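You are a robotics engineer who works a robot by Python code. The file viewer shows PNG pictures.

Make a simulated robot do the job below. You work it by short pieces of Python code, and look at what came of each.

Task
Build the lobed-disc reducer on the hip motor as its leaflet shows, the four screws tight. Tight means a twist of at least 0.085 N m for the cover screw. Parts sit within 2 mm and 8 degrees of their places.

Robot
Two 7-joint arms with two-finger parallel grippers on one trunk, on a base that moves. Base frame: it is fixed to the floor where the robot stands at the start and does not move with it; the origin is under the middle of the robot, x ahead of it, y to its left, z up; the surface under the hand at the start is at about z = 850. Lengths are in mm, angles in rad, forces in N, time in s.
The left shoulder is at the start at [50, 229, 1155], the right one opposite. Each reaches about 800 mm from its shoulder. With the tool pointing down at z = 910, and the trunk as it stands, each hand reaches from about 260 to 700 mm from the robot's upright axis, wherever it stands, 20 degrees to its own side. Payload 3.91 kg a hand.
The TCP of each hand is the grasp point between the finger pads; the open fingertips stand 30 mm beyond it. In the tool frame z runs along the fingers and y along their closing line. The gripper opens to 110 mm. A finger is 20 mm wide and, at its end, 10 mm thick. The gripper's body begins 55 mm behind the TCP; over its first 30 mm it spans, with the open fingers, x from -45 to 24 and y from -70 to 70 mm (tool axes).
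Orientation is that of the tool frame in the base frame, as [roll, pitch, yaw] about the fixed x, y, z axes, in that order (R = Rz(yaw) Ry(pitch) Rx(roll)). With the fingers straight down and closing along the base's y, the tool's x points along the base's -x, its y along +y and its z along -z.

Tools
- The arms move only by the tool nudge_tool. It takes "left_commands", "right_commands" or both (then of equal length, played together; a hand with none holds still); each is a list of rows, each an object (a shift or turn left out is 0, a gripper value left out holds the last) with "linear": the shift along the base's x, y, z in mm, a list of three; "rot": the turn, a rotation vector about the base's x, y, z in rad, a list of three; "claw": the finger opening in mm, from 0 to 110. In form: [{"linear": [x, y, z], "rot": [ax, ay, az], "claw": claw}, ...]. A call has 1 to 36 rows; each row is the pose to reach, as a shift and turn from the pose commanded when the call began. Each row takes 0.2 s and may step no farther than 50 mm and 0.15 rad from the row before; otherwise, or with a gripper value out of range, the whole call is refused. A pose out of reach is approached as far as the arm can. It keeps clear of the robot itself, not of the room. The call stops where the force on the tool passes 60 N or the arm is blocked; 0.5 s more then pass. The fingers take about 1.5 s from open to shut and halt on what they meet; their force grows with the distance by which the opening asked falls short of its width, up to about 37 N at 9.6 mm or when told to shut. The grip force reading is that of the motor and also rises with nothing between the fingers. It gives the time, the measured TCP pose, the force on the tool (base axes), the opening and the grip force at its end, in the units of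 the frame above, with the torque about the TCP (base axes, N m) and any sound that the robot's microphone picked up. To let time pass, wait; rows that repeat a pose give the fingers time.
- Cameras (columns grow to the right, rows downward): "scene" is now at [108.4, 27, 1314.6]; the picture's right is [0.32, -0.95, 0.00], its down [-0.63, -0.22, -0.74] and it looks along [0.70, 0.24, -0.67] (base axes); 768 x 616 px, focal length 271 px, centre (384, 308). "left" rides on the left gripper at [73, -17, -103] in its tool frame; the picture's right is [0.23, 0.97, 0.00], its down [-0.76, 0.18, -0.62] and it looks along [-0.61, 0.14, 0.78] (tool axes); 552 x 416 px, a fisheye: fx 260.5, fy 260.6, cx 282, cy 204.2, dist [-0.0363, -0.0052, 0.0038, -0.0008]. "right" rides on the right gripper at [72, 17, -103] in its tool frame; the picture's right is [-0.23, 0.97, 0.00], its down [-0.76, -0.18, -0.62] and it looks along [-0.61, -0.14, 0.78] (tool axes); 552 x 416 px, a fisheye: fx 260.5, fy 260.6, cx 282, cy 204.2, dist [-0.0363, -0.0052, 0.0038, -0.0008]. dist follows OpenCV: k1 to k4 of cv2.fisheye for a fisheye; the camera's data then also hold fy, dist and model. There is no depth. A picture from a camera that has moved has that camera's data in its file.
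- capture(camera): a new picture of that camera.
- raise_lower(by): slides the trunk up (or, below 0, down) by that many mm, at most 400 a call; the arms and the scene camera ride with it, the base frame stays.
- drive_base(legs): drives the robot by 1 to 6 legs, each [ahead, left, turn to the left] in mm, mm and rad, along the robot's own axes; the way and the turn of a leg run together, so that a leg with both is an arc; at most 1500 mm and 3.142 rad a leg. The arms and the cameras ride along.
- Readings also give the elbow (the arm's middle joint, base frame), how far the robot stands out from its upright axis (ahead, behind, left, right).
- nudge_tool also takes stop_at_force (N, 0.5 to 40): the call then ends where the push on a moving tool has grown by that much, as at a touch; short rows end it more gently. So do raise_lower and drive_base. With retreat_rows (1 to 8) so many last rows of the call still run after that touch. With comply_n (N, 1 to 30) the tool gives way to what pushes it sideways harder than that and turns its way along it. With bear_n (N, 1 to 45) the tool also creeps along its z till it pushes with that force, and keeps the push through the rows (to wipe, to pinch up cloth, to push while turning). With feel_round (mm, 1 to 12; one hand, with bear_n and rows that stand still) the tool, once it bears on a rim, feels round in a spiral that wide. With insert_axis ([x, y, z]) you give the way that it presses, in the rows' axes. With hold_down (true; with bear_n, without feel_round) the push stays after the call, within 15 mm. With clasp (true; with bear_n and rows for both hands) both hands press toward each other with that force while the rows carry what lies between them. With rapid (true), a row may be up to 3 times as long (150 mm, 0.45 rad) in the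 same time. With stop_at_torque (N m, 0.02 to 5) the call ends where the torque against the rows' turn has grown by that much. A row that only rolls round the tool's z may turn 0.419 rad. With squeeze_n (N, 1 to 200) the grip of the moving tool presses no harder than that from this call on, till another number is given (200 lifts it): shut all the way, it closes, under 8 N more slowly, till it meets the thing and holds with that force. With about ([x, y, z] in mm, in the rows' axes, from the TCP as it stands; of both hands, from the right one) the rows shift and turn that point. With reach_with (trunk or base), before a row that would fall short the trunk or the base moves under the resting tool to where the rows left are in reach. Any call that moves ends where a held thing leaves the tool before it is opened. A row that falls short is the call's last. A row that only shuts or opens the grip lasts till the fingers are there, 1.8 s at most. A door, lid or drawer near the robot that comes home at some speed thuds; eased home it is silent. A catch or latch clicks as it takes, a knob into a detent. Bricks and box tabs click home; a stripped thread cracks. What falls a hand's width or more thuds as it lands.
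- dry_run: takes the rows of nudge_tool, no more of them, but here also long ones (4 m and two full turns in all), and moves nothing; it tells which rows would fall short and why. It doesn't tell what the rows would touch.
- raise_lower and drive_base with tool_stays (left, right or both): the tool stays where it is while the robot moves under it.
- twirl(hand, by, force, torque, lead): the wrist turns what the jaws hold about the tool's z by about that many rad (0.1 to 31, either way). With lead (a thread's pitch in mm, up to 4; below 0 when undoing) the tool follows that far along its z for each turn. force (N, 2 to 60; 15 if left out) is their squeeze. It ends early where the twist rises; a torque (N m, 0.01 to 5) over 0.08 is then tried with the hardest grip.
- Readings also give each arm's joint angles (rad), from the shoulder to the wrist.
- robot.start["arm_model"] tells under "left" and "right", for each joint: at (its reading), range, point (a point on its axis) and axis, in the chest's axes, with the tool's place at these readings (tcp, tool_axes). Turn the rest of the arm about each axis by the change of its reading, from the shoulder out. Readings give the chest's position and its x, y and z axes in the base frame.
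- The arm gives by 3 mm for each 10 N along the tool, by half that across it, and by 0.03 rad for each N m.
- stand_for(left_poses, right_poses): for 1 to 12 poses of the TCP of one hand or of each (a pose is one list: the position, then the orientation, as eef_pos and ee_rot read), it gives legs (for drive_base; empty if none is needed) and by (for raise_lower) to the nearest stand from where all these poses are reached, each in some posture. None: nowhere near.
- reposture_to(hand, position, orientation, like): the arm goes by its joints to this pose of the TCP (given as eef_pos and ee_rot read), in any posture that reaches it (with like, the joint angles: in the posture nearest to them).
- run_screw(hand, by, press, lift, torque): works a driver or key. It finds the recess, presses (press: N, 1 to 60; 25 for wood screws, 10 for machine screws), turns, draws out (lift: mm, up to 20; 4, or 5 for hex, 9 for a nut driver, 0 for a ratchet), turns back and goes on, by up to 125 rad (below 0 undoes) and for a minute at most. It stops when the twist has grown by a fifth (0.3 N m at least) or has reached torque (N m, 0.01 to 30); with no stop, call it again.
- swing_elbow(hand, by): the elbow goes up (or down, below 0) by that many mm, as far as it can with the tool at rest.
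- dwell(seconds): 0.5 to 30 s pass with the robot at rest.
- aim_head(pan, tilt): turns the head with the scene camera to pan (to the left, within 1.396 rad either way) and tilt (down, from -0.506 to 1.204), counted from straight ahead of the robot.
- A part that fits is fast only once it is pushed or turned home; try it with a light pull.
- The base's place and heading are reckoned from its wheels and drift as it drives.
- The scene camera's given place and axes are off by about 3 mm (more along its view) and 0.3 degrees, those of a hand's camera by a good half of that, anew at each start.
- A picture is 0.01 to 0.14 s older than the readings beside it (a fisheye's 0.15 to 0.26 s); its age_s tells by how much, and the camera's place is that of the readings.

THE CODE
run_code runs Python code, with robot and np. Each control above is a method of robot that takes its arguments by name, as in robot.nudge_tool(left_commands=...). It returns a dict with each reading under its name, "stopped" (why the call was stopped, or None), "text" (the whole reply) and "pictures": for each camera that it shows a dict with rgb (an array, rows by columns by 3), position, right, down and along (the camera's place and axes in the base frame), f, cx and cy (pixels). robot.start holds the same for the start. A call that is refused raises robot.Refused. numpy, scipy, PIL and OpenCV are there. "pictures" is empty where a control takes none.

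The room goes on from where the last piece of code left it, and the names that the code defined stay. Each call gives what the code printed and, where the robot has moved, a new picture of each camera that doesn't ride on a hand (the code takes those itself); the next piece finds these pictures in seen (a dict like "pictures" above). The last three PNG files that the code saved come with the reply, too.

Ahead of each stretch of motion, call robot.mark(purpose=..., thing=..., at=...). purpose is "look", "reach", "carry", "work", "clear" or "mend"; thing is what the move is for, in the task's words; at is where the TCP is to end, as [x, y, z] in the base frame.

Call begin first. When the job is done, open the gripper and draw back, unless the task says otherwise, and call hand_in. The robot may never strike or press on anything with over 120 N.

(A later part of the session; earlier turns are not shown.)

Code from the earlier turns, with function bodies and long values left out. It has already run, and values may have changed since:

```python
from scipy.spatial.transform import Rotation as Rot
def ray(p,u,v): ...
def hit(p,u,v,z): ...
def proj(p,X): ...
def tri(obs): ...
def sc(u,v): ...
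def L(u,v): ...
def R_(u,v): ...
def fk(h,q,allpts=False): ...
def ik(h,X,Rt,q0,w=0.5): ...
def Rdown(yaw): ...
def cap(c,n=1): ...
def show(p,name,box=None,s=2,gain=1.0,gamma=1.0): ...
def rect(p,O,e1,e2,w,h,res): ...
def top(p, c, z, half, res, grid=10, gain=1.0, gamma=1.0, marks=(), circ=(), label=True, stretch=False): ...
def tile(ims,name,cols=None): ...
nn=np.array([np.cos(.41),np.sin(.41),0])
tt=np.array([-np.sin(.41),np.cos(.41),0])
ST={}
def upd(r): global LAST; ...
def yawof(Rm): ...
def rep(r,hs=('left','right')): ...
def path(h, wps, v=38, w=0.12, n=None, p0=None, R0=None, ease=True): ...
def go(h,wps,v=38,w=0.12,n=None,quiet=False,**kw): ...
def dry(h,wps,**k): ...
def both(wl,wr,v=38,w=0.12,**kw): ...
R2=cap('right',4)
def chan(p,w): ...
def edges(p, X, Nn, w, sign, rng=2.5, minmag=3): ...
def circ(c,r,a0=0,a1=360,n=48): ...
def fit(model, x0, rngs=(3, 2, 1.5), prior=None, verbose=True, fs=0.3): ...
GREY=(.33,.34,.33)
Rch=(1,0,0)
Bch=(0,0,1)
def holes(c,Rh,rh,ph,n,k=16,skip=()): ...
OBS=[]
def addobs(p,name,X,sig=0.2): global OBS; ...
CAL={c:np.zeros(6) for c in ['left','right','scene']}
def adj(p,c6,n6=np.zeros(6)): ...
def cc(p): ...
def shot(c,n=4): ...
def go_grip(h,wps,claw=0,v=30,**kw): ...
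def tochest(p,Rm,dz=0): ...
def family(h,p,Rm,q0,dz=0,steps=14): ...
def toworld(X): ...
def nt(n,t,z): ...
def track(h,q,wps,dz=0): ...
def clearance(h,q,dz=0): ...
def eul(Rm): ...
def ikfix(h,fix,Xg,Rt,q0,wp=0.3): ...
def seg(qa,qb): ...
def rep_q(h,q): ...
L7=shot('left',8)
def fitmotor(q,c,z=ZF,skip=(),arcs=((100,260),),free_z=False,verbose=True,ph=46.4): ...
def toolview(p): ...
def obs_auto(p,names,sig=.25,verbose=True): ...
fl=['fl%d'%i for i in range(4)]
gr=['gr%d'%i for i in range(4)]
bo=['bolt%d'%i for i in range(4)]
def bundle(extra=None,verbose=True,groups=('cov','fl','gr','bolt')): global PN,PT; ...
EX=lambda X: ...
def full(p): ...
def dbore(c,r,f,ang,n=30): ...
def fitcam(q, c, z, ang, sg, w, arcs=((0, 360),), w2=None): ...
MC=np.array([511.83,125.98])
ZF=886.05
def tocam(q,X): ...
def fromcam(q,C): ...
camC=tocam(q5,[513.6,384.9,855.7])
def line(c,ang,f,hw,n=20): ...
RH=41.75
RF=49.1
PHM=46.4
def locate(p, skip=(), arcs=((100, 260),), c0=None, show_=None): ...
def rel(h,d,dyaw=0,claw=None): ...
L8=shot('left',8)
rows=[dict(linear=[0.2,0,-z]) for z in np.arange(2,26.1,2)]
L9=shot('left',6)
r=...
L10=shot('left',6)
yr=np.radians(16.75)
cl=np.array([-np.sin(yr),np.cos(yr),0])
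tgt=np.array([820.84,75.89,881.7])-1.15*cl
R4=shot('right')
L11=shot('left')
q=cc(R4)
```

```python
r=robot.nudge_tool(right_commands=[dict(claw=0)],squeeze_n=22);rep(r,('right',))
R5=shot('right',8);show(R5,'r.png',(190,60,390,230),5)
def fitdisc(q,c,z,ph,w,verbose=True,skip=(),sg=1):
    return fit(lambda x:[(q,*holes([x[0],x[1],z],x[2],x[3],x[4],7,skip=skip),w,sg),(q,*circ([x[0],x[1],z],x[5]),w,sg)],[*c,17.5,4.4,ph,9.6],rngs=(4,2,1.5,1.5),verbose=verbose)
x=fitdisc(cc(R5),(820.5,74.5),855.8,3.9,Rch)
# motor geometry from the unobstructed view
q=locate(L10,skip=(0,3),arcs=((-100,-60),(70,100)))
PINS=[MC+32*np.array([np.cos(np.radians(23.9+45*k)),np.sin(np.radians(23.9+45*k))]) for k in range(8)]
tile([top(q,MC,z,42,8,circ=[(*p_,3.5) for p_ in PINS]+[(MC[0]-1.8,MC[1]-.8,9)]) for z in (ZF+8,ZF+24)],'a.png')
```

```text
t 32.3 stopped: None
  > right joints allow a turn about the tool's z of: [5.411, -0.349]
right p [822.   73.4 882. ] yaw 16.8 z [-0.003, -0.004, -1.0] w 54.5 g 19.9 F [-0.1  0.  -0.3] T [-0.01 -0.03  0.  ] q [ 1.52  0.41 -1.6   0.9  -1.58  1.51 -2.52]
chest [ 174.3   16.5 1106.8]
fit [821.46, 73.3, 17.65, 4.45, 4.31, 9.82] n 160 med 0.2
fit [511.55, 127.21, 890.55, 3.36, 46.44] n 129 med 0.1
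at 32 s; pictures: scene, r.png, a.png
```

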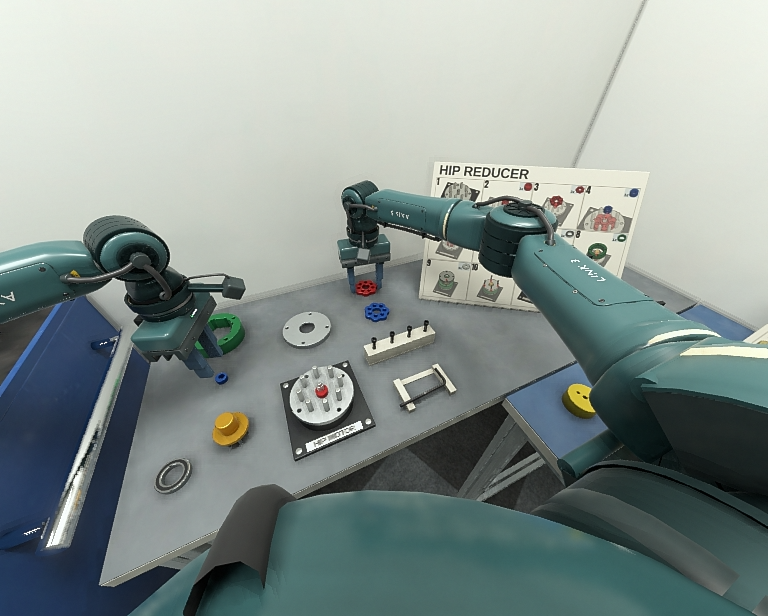

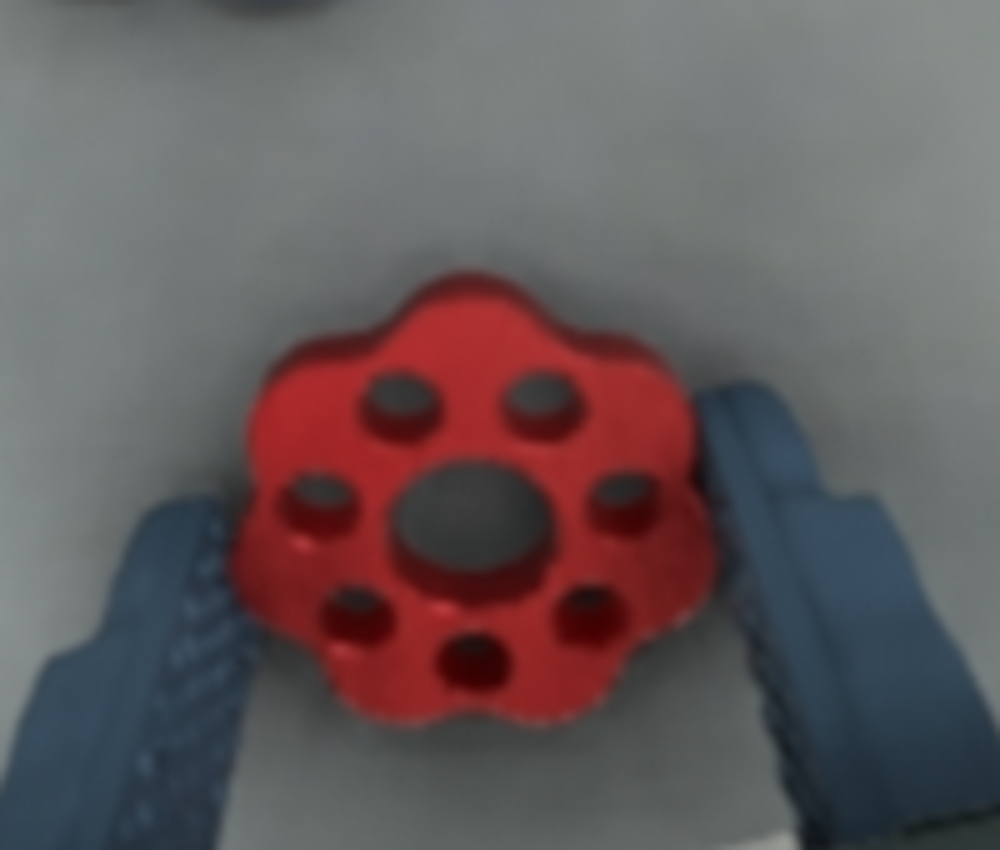

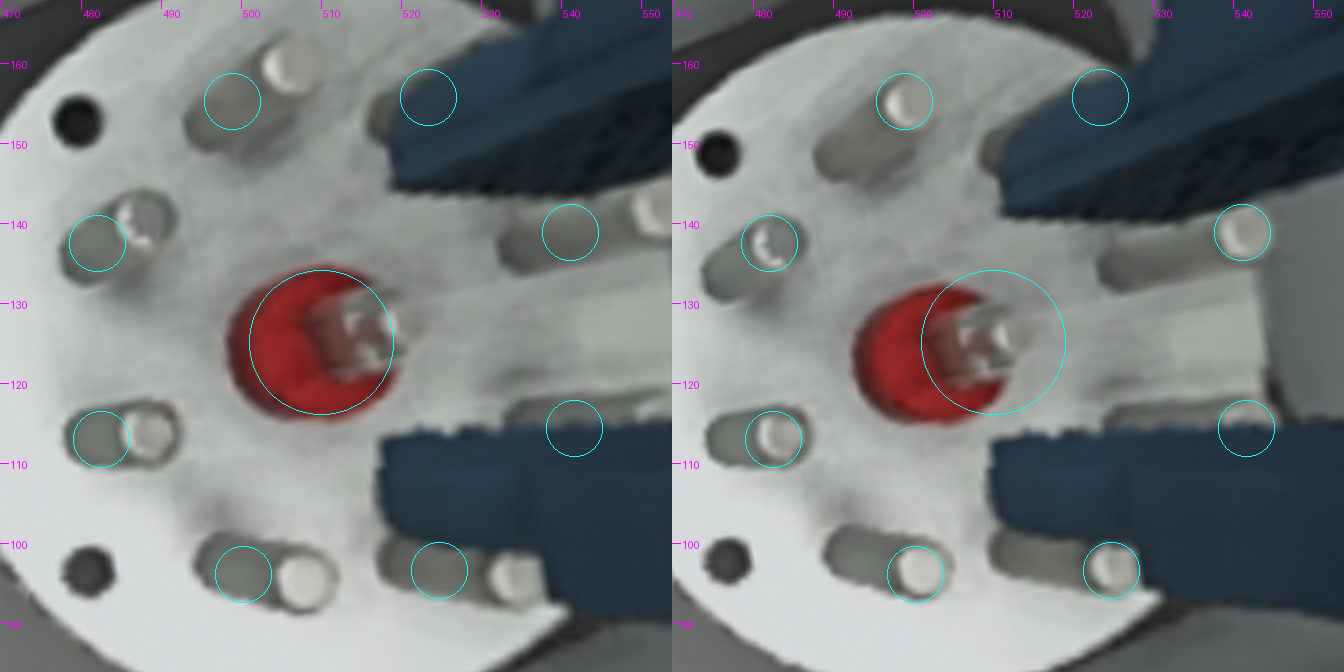

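```python
L12=shot('left',6);print(L12['position'],L11['position'],np.abs(L12['avg']-L11['avg']).mean())
R5b=shot('right',6);print(R5b['position'],R5['position'],np.abs(R5b['avg']-R5['avg']).mean())
obs_auto(L12,gr+bo+['bc'],.3)
q=cc(L12);X=PT['brg'];x=fit(lambda x:[(q,*circ([x[0],x[1],X[2]],x[2]),GREY,-1),(q,*circ([x[0],x[1],X[2]],x[3]),GREY,1)],[*X[:2],15.3,18.5],rngs=(1.5,1,1)); addobs(q,'brg',[x[0],x[1],X[2]],.25);OBS[-1]=(L12,)+OBS[-1][1:]
bundle(EX,verbose=False);print(CAL,PT['bc'],PN[L12['id']]);print(np.mean([PT[n] for n in fl],0))
xb=fitcam(cc(L12),PT['bc'][:2],PT['bc'][2],-20,-1,Bch)
tile([top(cc(L12),xb[:2],855.7,12,25,grid=5,gain=1.5,circ=[xb[:3]])],'a.png')
```

```text
[ 580.5  248.3 1029.1] [ 580.7  248.7 1028.8] 5.4376516
[747.4  68.6 985.3] [747.4  68.6 985.3] 3.495309
left 20 gr0(1.1,3.1,r3.2) gr1(0.6,2.9,r3.4) gr2(0.3,1.8,r3.4) gr3(1.3,2.0,r3.4) bc(0.2,1.3,r9.0)
fit [404.02, 317.45, 15.59, 18.68] n 96 med 0.11
{'left': array([ 0.2 , -0.36, -1.57,  1.97,  0.44, -1.75]), 'right': array([-0.41, -0.72,  1.09,  1.04, -0.18, -1.93]), 'scene': array([-2.16, -1.61, -0.88, -2.07,  2.93, -2.01])} [559.11 318.02 855.52] [-0.06 -0.29 -1.2  -0.51  0.02 -0.04]
[511.62 126.36 886.2 ]
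fit [559.09, 318.79, 9.01, -9.71, 560.45, 318.53, 5.48, 4.09] n 92 med 0.2
   ecc 1.38 dir 348.8
at 32 s; pictures: a.png
```

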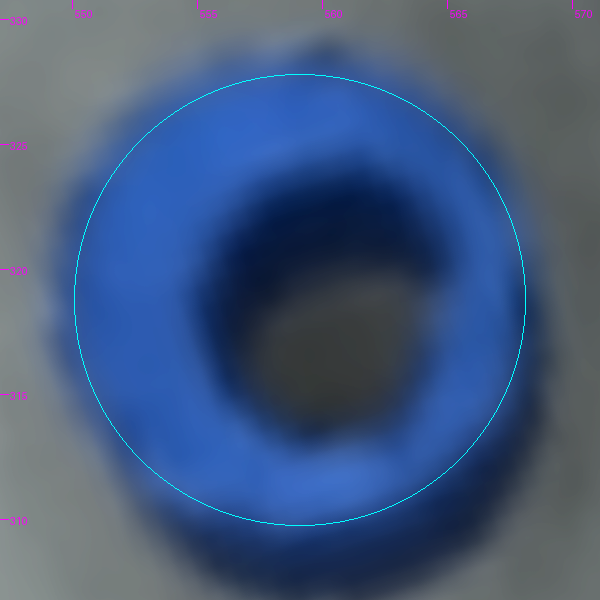

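```python
HE={'left':np.array([72.5,-16.6,-102.6]),'right':np.array([72.2,16.8,-102.8])}
def tcp_from(p): return p['position']-p['tR']@HE[p['cam']]
print(tcp_from(L12),ST['left']['p'])
x11=fit(lambda x:[(cc(L11),*circ([x[0],x[1],855.5],x[2]),Bch,-1)],[559,318.5,9]);x12=fit(lambda x:[(cc(L12),*circ([x[0],x[1],855.5],x[2]),Bch,-1)],[559,318.5,9])
cur=(tcp_from(L12)+ST['left']['p'])/2
robot.mark(purpose='reach',thing='blue cam',at=[559.1,318.3,881.5])
d=np.array([559.1,318.3,881.3])-cur
go_grip('left',[(ST['left']['p']+d,Rdown(np.radians(95)),30)],v=20)
L13=shot('left',6);show(L13,'l.png',(200,90,360,230),6,gain=1.3)
```

```text
[558.45 318.46 925.9 ] [558.5 318.2 924.4]
fit [560.03, 321.27, 8.92] n 48 med 0.25
fit [559.09, 318.82, 9.02] n 48 med 0.2
t 34.3 stopped: None
  > left joints allow a turn about the tool's z of: [2.094, -3.84]
  > the left forearm leant on something, up to 39 N
  > hardest press of base, trunk or arm so far: 39 N
left p [559.5 318.5 883.8] yaw 94.9 z [0.003, 0.002, -1.0] w 17.9 g 36.8 F [0.7 0.3 0.1] T [-0.01  0.02 -0.01] q [ 1.56  0.56 -1.66  1.67 -1.59  1.48 -0.8 ]
chest [ 174.4   15.3 1107.8]
at 34 s; hardest press of base, trunk or arm so far: 39 N; pictures: scene, l.png
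```

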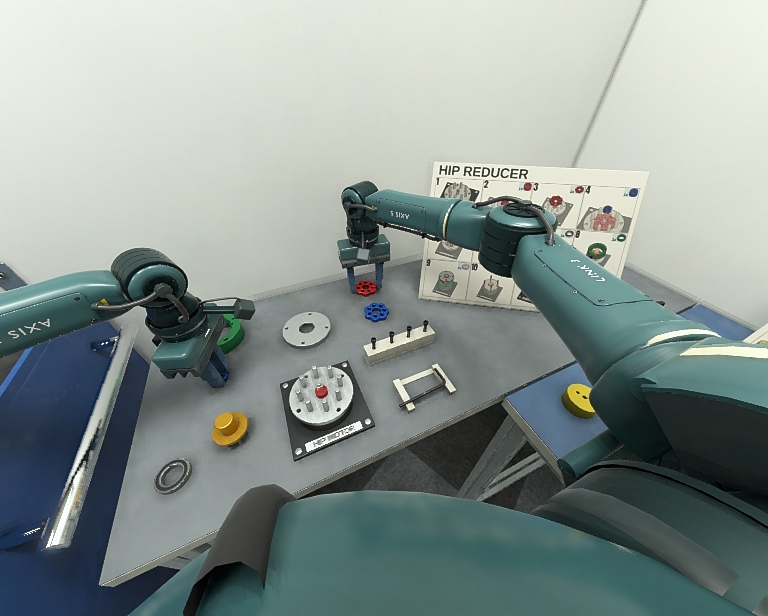

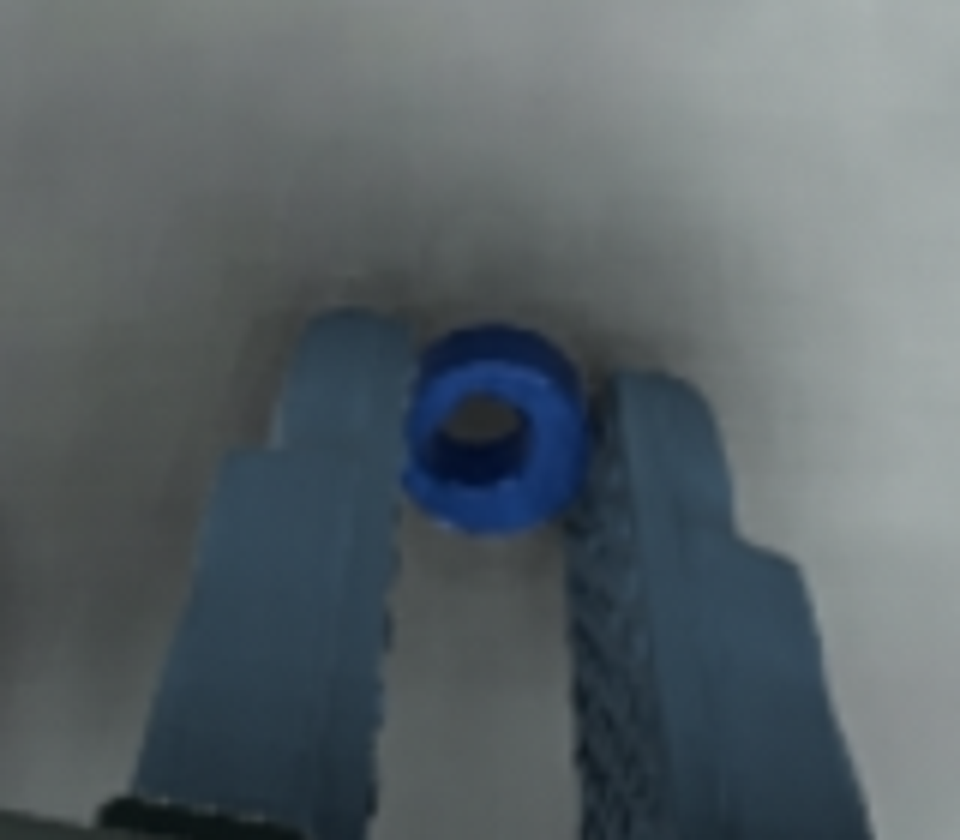

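```python
print('elbow',LAST['left_elbow'],np.array(LAST['left_elbow'])@nn,np.array(LAST['left_elbow'])@tt,clearance('left',ST['left']['q']))
L14=shot('left',6);R6=shot('right',6)
robot.mark(purpose='carry',thing='red disc and blue cam',at=[822,73,952])
r=robot.raise_lower(by=70);rep(r)
print('elbow',LAST['left_elbow'],clearance('left',ST['left']['q']))
import time
_shot=shot
def shot(c,n=4):
    time.sleep(.45); robot.capture(camera=c); return _shot(c,n)
L15=shot('left');R7=shot('right');show(L15,'l.png');show(R7,'r.png')
```

```text
elbow [315.0, 494.4, 1102.0] 485.9655109427293 327.8625964854363 -12.449346900755359
t 35.8 stopped: None
  > the left forearm leant on something, up to 39 N
  > hardest press of base, trunk or arm so far: 39 N
left p [558.2 319.8 950.3] yaw 95.0 z [-0.005, 0.002, -1.0] w 17.9 g 36.8 F [ 0.2  0.1 -0.1] T [0.01 0.   0.  ] q [ 1.55  0.56 -1.66  1.67 -1.6   1.48 -0.8 ]
right p [822.6  75.1 950.7] yaw 16.8 z [-0.002, -0.003, -1.0] w 54.5 g 20.2 F [ 0.8  0.1 -0.2] T [ 0.02 -0.03 -0.01] q [ 1.52  0.41 -1.6   0.89 -1.57  1.5  -2.52]
chest [ 174.1   16.9 1178.5]
elbow [318.5, 491.2, 1169.6] 52.76723231603819
at 36 s; hardest press of base, trunk or arm so far: 39 N; pictures: scene, l.png, r.png
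```

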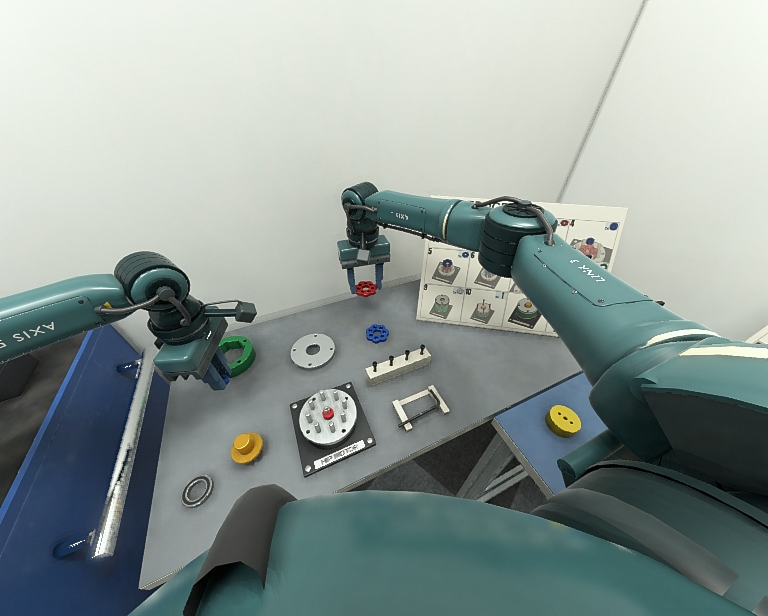

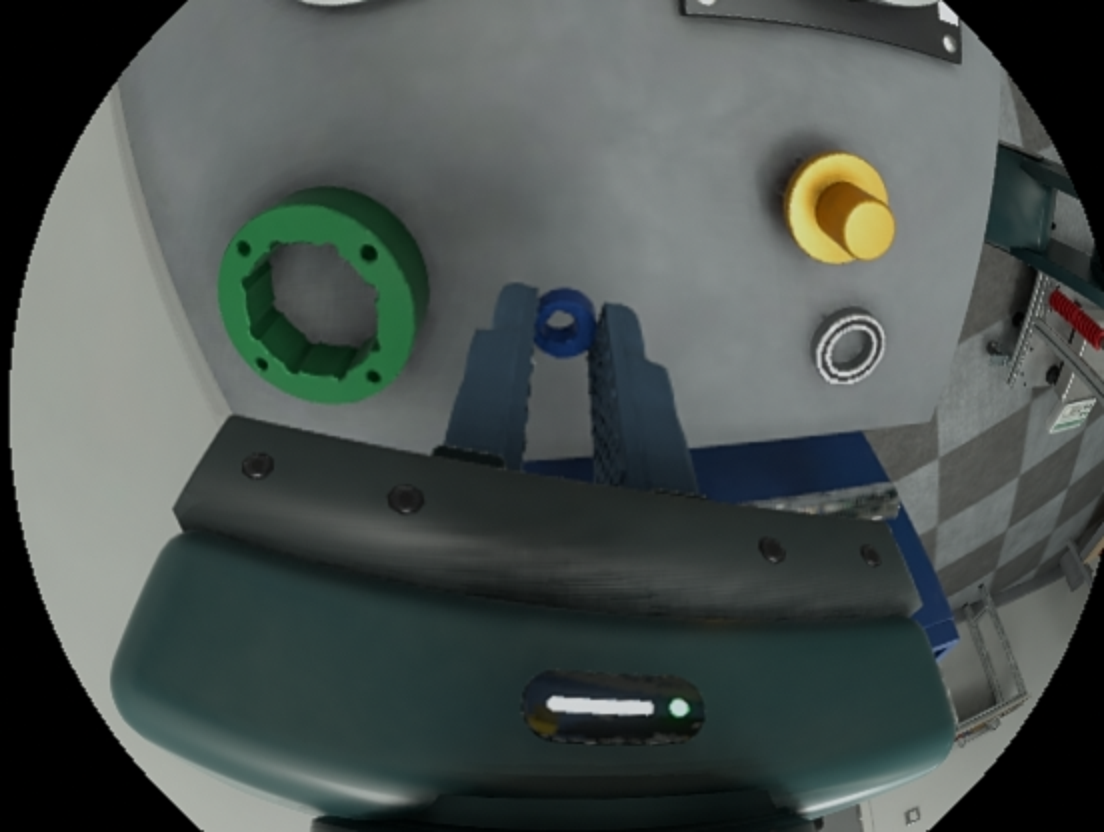

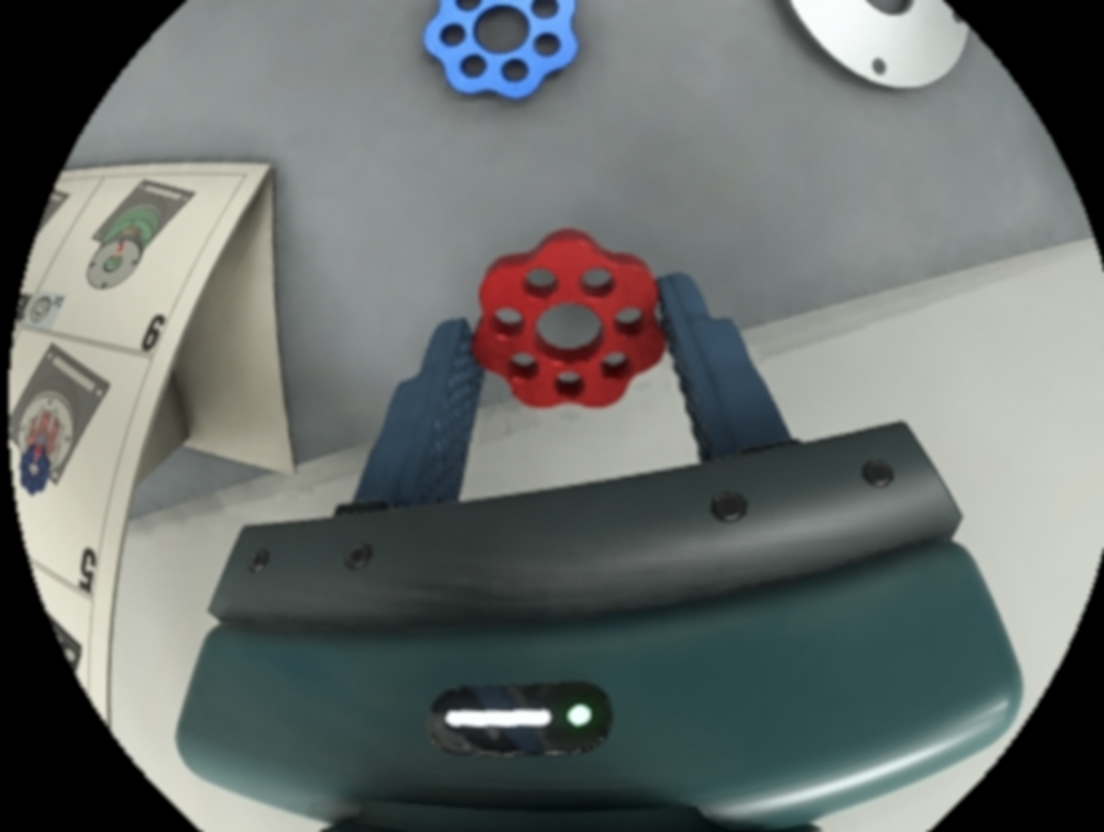

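```python
U=np.array([np.cos(np.radians(203.9)),np.sin(np.radians(203.9))])
robot.mark(purpose='carry',thing='red disc',at=[510,125,960])
both([([530,312,975],np.array([0,0,np.radians(-136)]),None)],[([760,80,975],Rdown(np.radians(15)),None),([560,118,985],Rdown(np.radians(11)),None),([510.5,124.5,962],Rdown(np.radians(10.6)),None)])
print('elbow',LAST['left_elbow'],clearance('left',ST['left']['q']))
R8=shot('right',8);L16=shot('left',6);show(R8,'r.png',(170,30,410,230),5);show(L16,'l.png')
```

```text
t 41.0 stopped: None
  > left hand out of reach, approached as far as the arm can: row 24 (row 24: joint 7 at its end (1 is at the shoulder); short by 1.0 mm and 0.07 rad)
  > left joints allow a turn about the tool's z of: [0.0, -5.934]
  > right joints allow a turn about the tool's z of: [4.363, -1.571]
  > hardest press of base, trunk or arm so far: 39 N
left p [530.5 310.  974.2] yaw -36.4 z [0.004, 0.008, -1.0] w 17.9 g 37.1 F [ 0.2  0.5 -0.2] T [ 0.02 -0.02 -0.01] q [ 1.6   0.62 -1.67  1.81 -1.57  1.49 -3.  ]
right p [508.8 124.9 962.8] yaw 10.9 z [0.003, 0.002, -1.0] w 54.5 g 19.5 F [ 0.4  0.3 -0.6] T [-0.03 -0.03 -0.01] q [ 1.53  0.43 -1.63  2.03 -1.64  1.52 -1.3 ]
chest [ 173.9   15.9 1182.5]
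elbow [303.4, 502.4, 1189.9] 71.93080455175809
at 41 s; hardest press of base, trunk or arm so far: 39 N; pictures: scene, r.png, l.png
```

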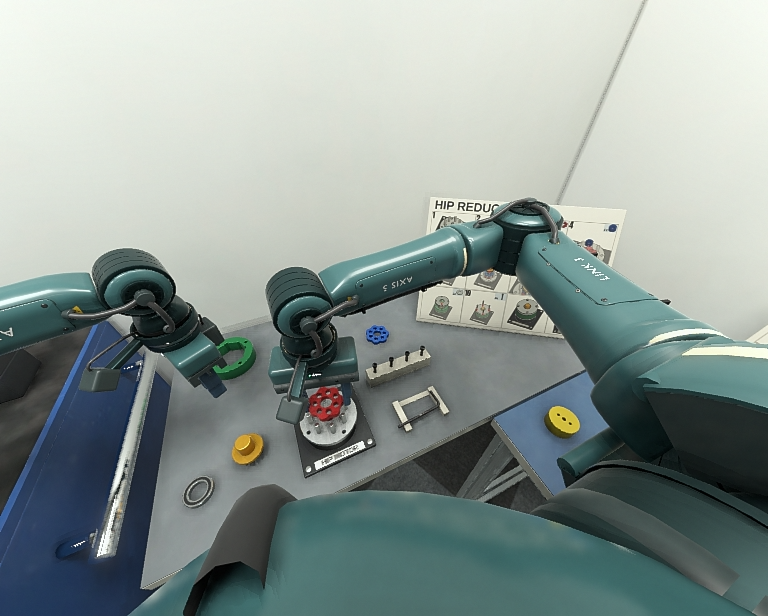

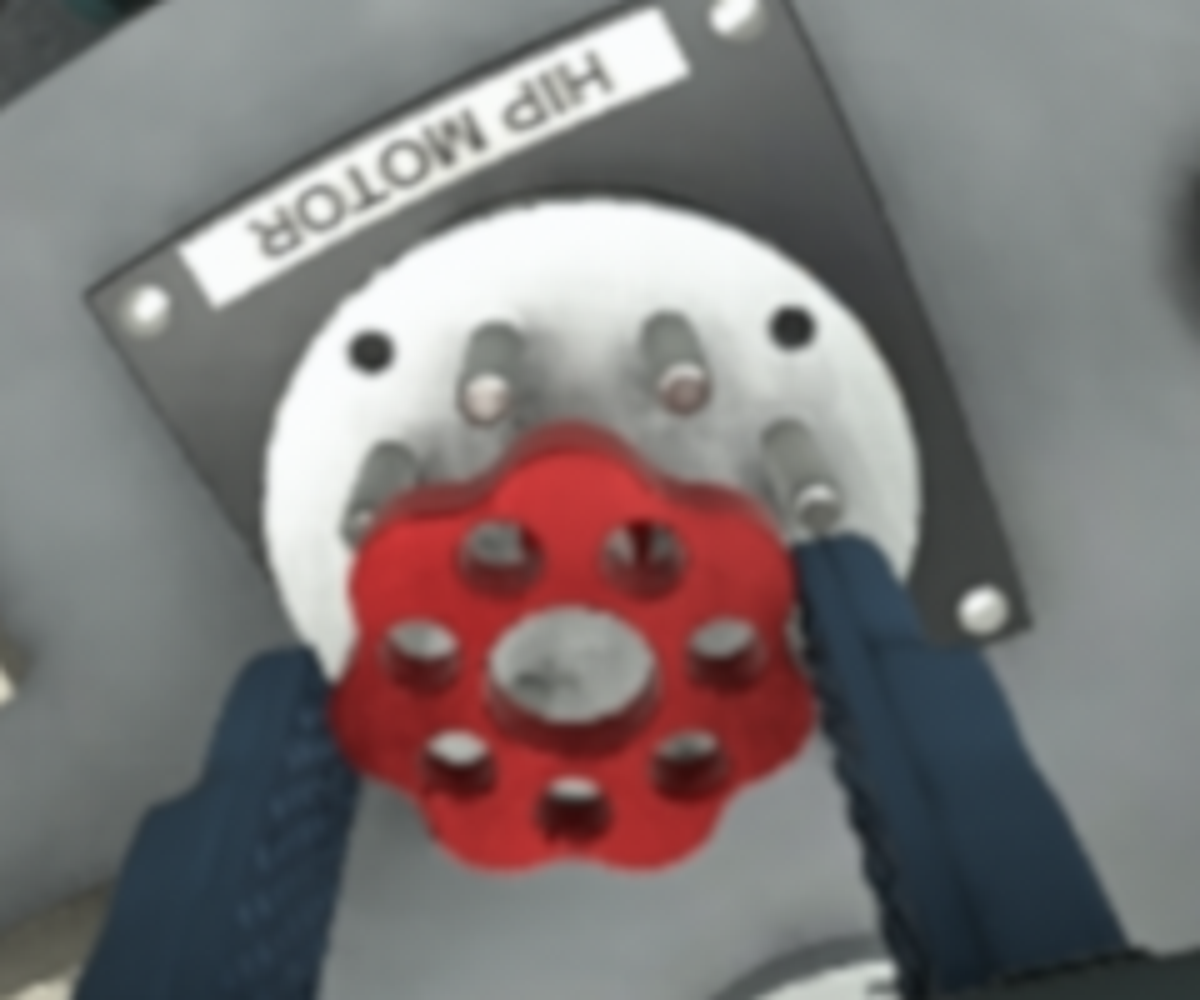

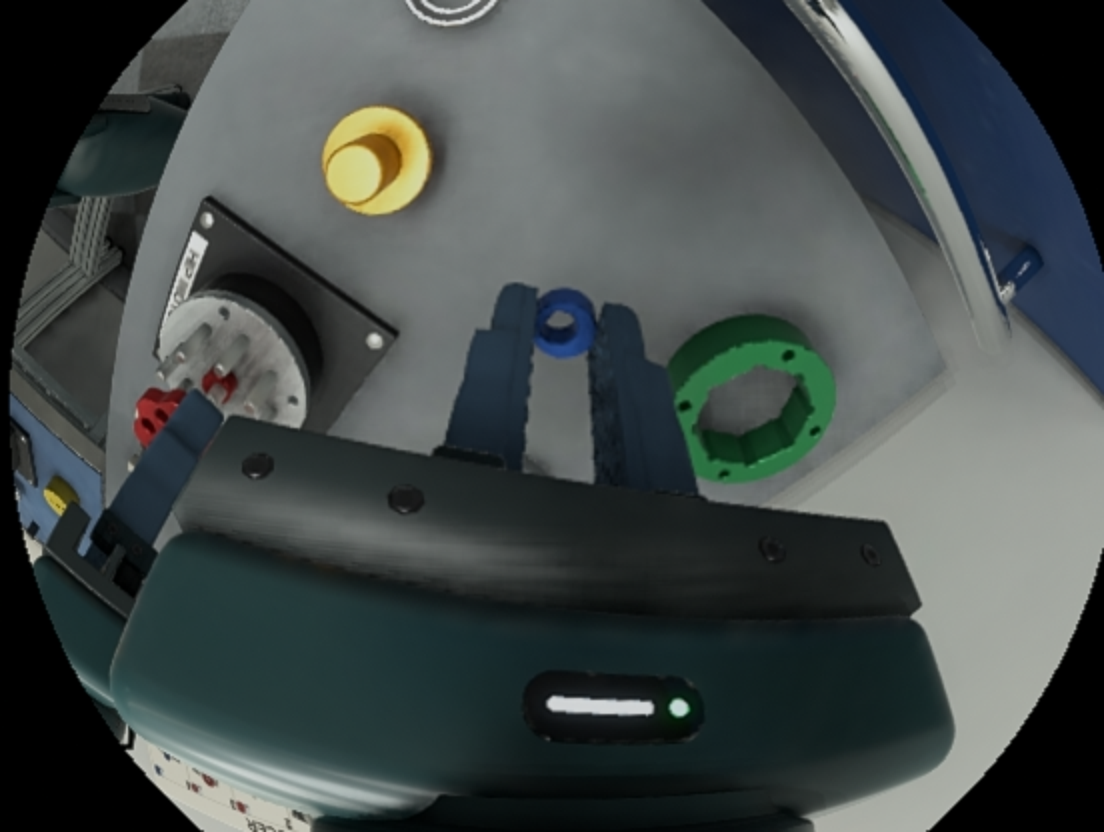

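```python
def cyc(c,ph,e=2.,off=3.5,R=32,n=140):
    # outline of a 7-lobe disc with a valley toward ph
    t=np.linspace(0,2*np.pi,n,endpoint=False)
    z=R*np.exp(1j*t)-e*np.exp(8j*t); dz=1j*R*np.exp(1j*t)-8j*e*np.exp(8j*t); nrm=-1j*dz/np.abs(dz)
    z=(z-off*nrm)*np.exp(1j*np.radians(ph)); nrm=nrm*np.exp(1j*np.radians(ph))
    return np.asarray(c,float)+np.stack([z.real,z.imag,0*t],1),np.stack([nrm.real,nrm.imag,0*t],1)
for p,c,ph,w in [(R4,(820.2,75.7),3.9,Rch),(R2,(820.8,75.9),3.9,Rch),(R2,(733.8,44.6),18.8+25.7,Bch)]:
    q=cc(p);fit(lambda x:[(q,*cyc([x[0],x[1],855.8],x[2],x[3],x[4]),w,-1)],[*c,ph,2,4],rngs=(3,2,1.5))
q6=cc(R6);x=fitdisc(q6,(821.5,73.3),855.8,4.3,Rch)
dz=0
discC=tocam(q6,[x[0],x[1],855.8]);discU=tocam(q6,q6['position']+[np.cos(np.radians(x[4])),np.sin(np.radians(x[4])),0])
print('scale',x[2])
def held(q,C,Uc):
    c=fromcam(q,C);u=fromcam(q,Uc)-q['position'];return c,np.degrees(np.arctan2(u[1],u[0]))
q=locate(R8,skip=(0,3),arcs=((-100,-70),(80,105),(105,260)))
c,a=held(q,discC,discU);print(c,a,'target',MC+2*U,(203.9-4*360/7))
tile([top(q,c[:2],c[2],36,10,marks=cyc(c,a,2,4)[0][::4],circ=[(c[0],c[1],9.6)]+[(c[0]+17.55*np.cos(np.radians(a+360/7*k)),c[1]+17.55*np.sin(np.radians(a+360/7*k)),4.4) for k in range(7)]),top(q,MC,ZF+25,50,7.2,circ=[(*p_,3.5) for p_ in PINS])],'a.png')
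```

```text
fit [820.13, 76.07, 3.99, 1.93, 4.99] n 140 med 0.2
fit [820.96, 75.62, 3.76, 1.88, 5.09] n 140 med 0.11
fit [733.55, 44.07, 44.67, 1.86, 5.57] n 140 med 0.1
fit [820.69, 74.73, 17.52, 4.43, 4.17, 9.74] n 160 med 0.21
scale 17.520399727569266
fit [509.83, 128.31, 886.18, 3.12, 46.5] n 169 med 0.1
[509.5  122.66 937.31] -1.8481040826631505 target [510.   125.17] -1.8142857142857167
at 41 s; hardest press of base, trunk or arm so far: 39 N; pictures: a.png
```

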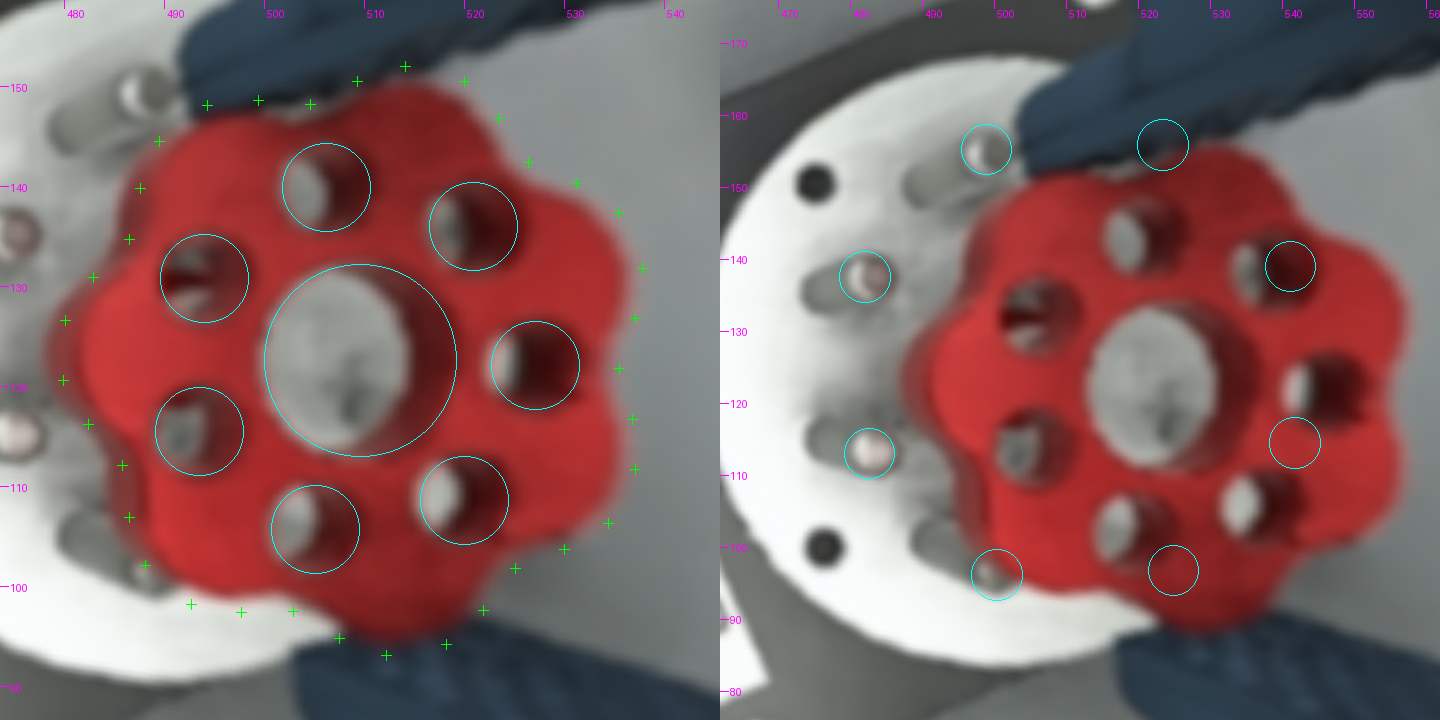

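```python
go('right',[rel('right',[0.5,2.5,-16])],v=10)
R9=shot('right',8);show(R9,'r.png',(170,30,410,230),5)
q=locate(R9,skip=(0,3),arcs=((-110,-80),(95,260)))
c,a=held(q,discC,discU);print(c,a,'target',MC+2*U)
```

```text
t 42.0 stopped: None
  > right joints allow a turn about the tool's z of: [4.363, -1.571]
  > hardest press of base, trunk or arm so far: 39 N
right p [509.  126.9 947.5] yaw 10.6 z [0.004, 0.002, -1.0] w 54.5 g 20.0 F [ 0.  -0.9  0.3] T [ 0.01 -0.01  0.01] q [ 1.5   0.41 -1.66  2.01 -1.68  1.5  -1.31]
chest [ 173.9   15.9 1182.5]
fit [511.45, 126.82, 885.95, 3.15, 46.57] n 129 med 0.11
[509.67 126.53 921.79] -1.8861834363272205 target [510.   125.17]
at 42 s; hardest press of base, trunk or arm so far: 39 N; pictures: scene, r.png
```

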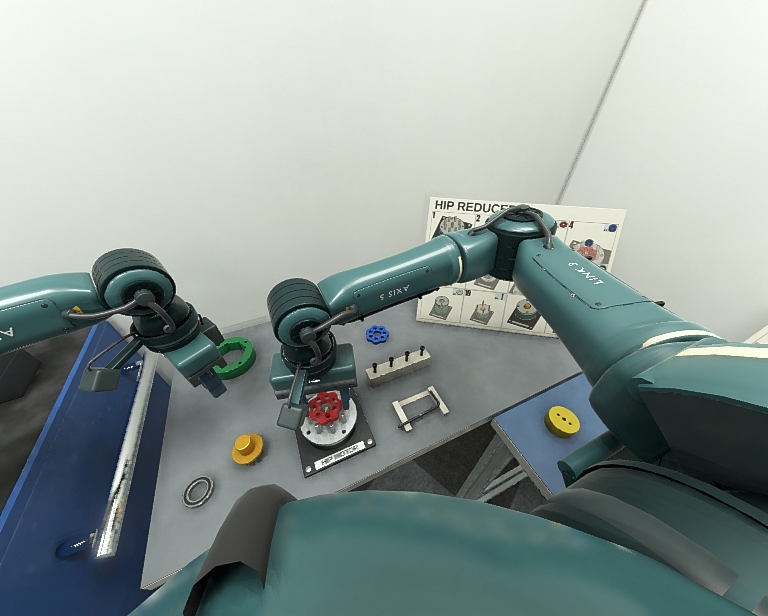

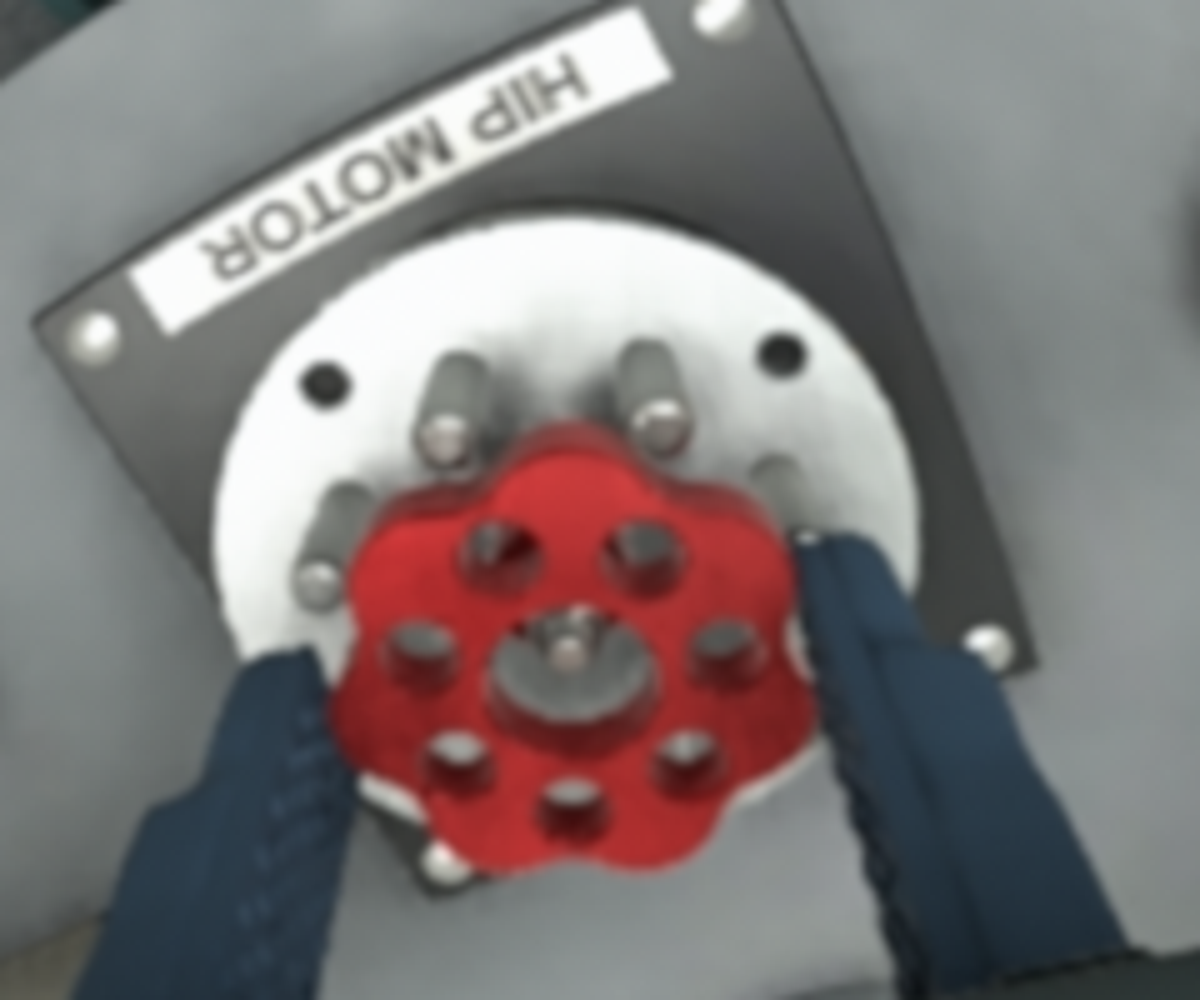

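```python
R9b=shot('right',6);q=locate(R9b,skip=(0,3),arcs=((-110,-80),(95,260)));c,a=held(q,discC,discU);print(c,a)
d=MC+1.9*U-c[:2]
robot.mark(purpose='work',thing='red disc between the pins',at=[509.3,125.6,941.5])
rows=[dict(linear=[d[0],d[1],-z]) for z in (1,2.5,4,5.3)]
r=robot.nudge_tool(right_commands=rows,stop_at_force=3);rep(r,('right',))
R10=shot('right',8);show(R10,'r.png',(170,30,410,230),5)
q=locate(R10,skip=(0,3),arcs=((-110,-80),(95,260)))
c,a=held(q,discC,discU);print(c,a,'target',MC+1.9*U)
```

```text
fit [511.46, 126.82, 885.93, 3.14, 46.56] n 129 med 0.11
[509.66 126.53 921.8 ] -1.8758485473943598
t 43.2 stopped: stopped in row 4 (right hand): the force on the tool changed by as much as was asked; the commanded pose now lies on the row's line, as far along as the tool got
  > right joints allow a turn about the tool's z of: [4.363, -1.571]
  > hardest press of base, trunk or arm so far: 39 N
  > stopped in row 4 (right hand): the force on the tool changed by as much as was asked; the commanded pose now lies on the row's line, as far along as the tool got
right p [509.4 125.9 945.9] yaw 10.6 z [0.005, 0.005, -1.0] w 54.5 g 20.4 F [-0.3  0.   1.1] T [0.01 0.   0.03] q [ 1.5   0.42 -1.66  2.02 -1.68  1.5  -1.3 ]
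chest [ 173.8   15.9 1182.5]
fit [511.64, 127.97, 886.74, 3.2, 46.46] n 129 med 0.1
[509.33 125.43 919.99] -1.796728197688903 target [510.09 125.21]
at 43 s; hardest press of base, trunk or arm so far: 39 N; pictures: scene, r.png
```

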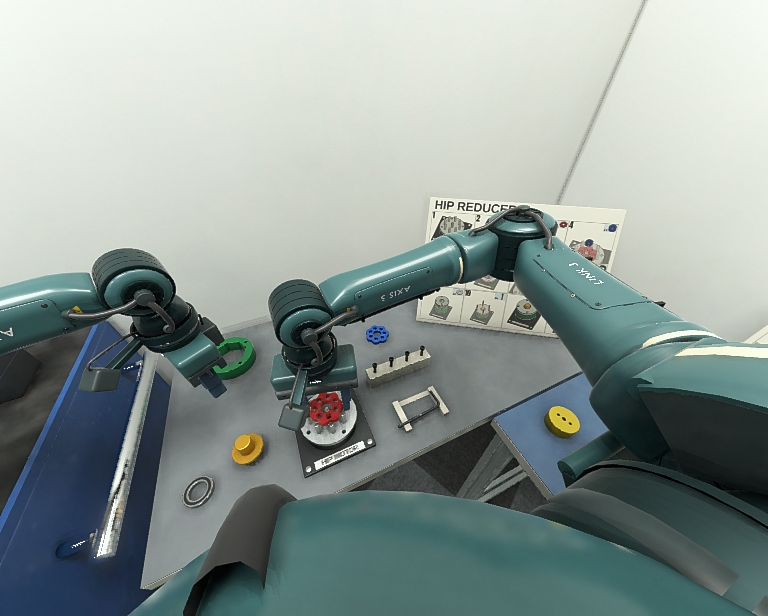

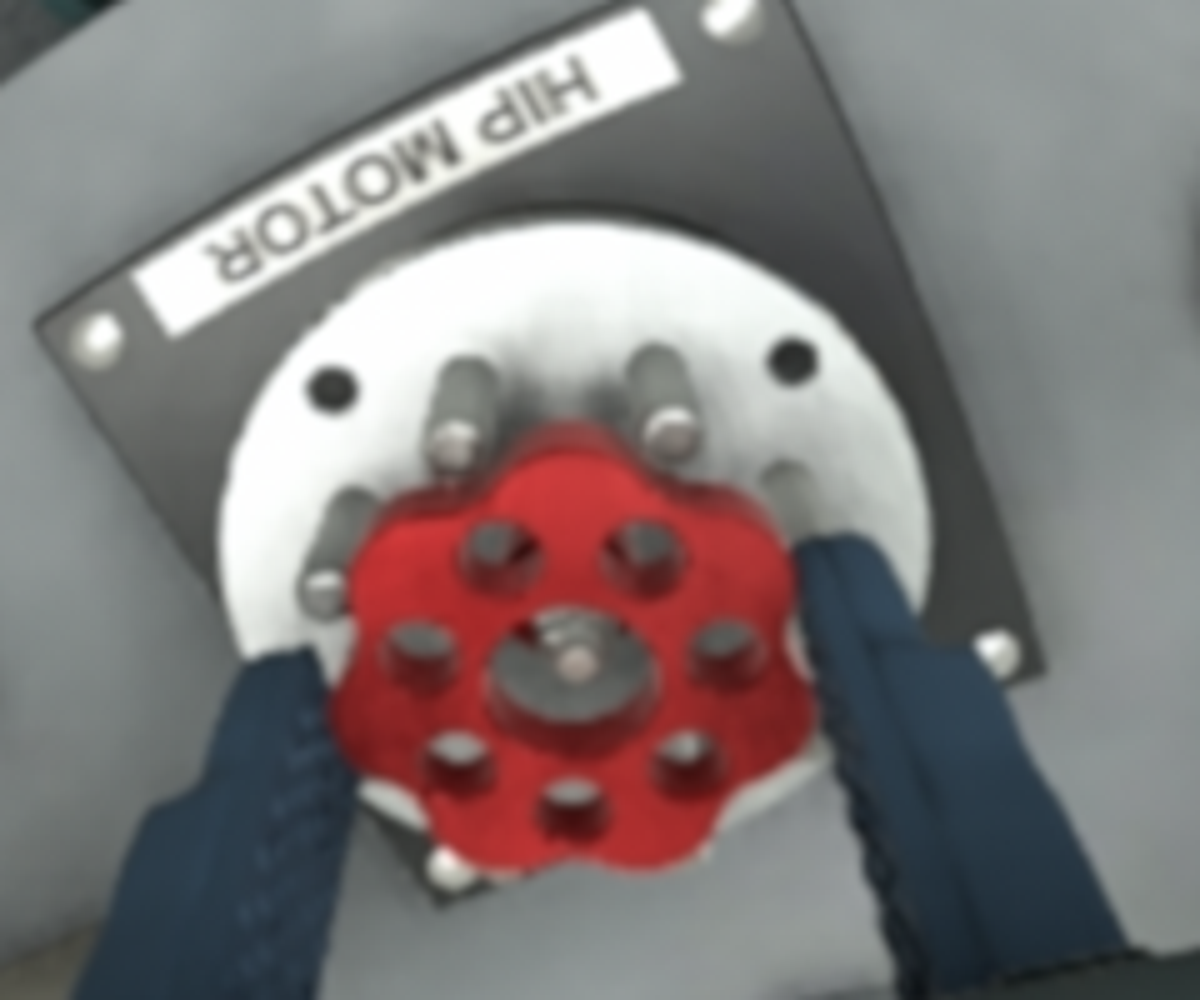

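```python
im=top(q,MC,911.5,40,17,grid=5,circ=[(*p_,3.5) for p_ in PINS],marks=cyc([*c[:2],0],a,1.9,4.6)[0][::3]);im.save('a.png')
S5=shot('scene');L17=shot('left');show(S5,'s.png',(290,380,370,450),12);show(L17,'l.png',(50,130,170,250),7)
```

```text
at 43 s; hardest press of base, trunk or arm so far: 39 N; pictures: a.png, s.png, l.png
```

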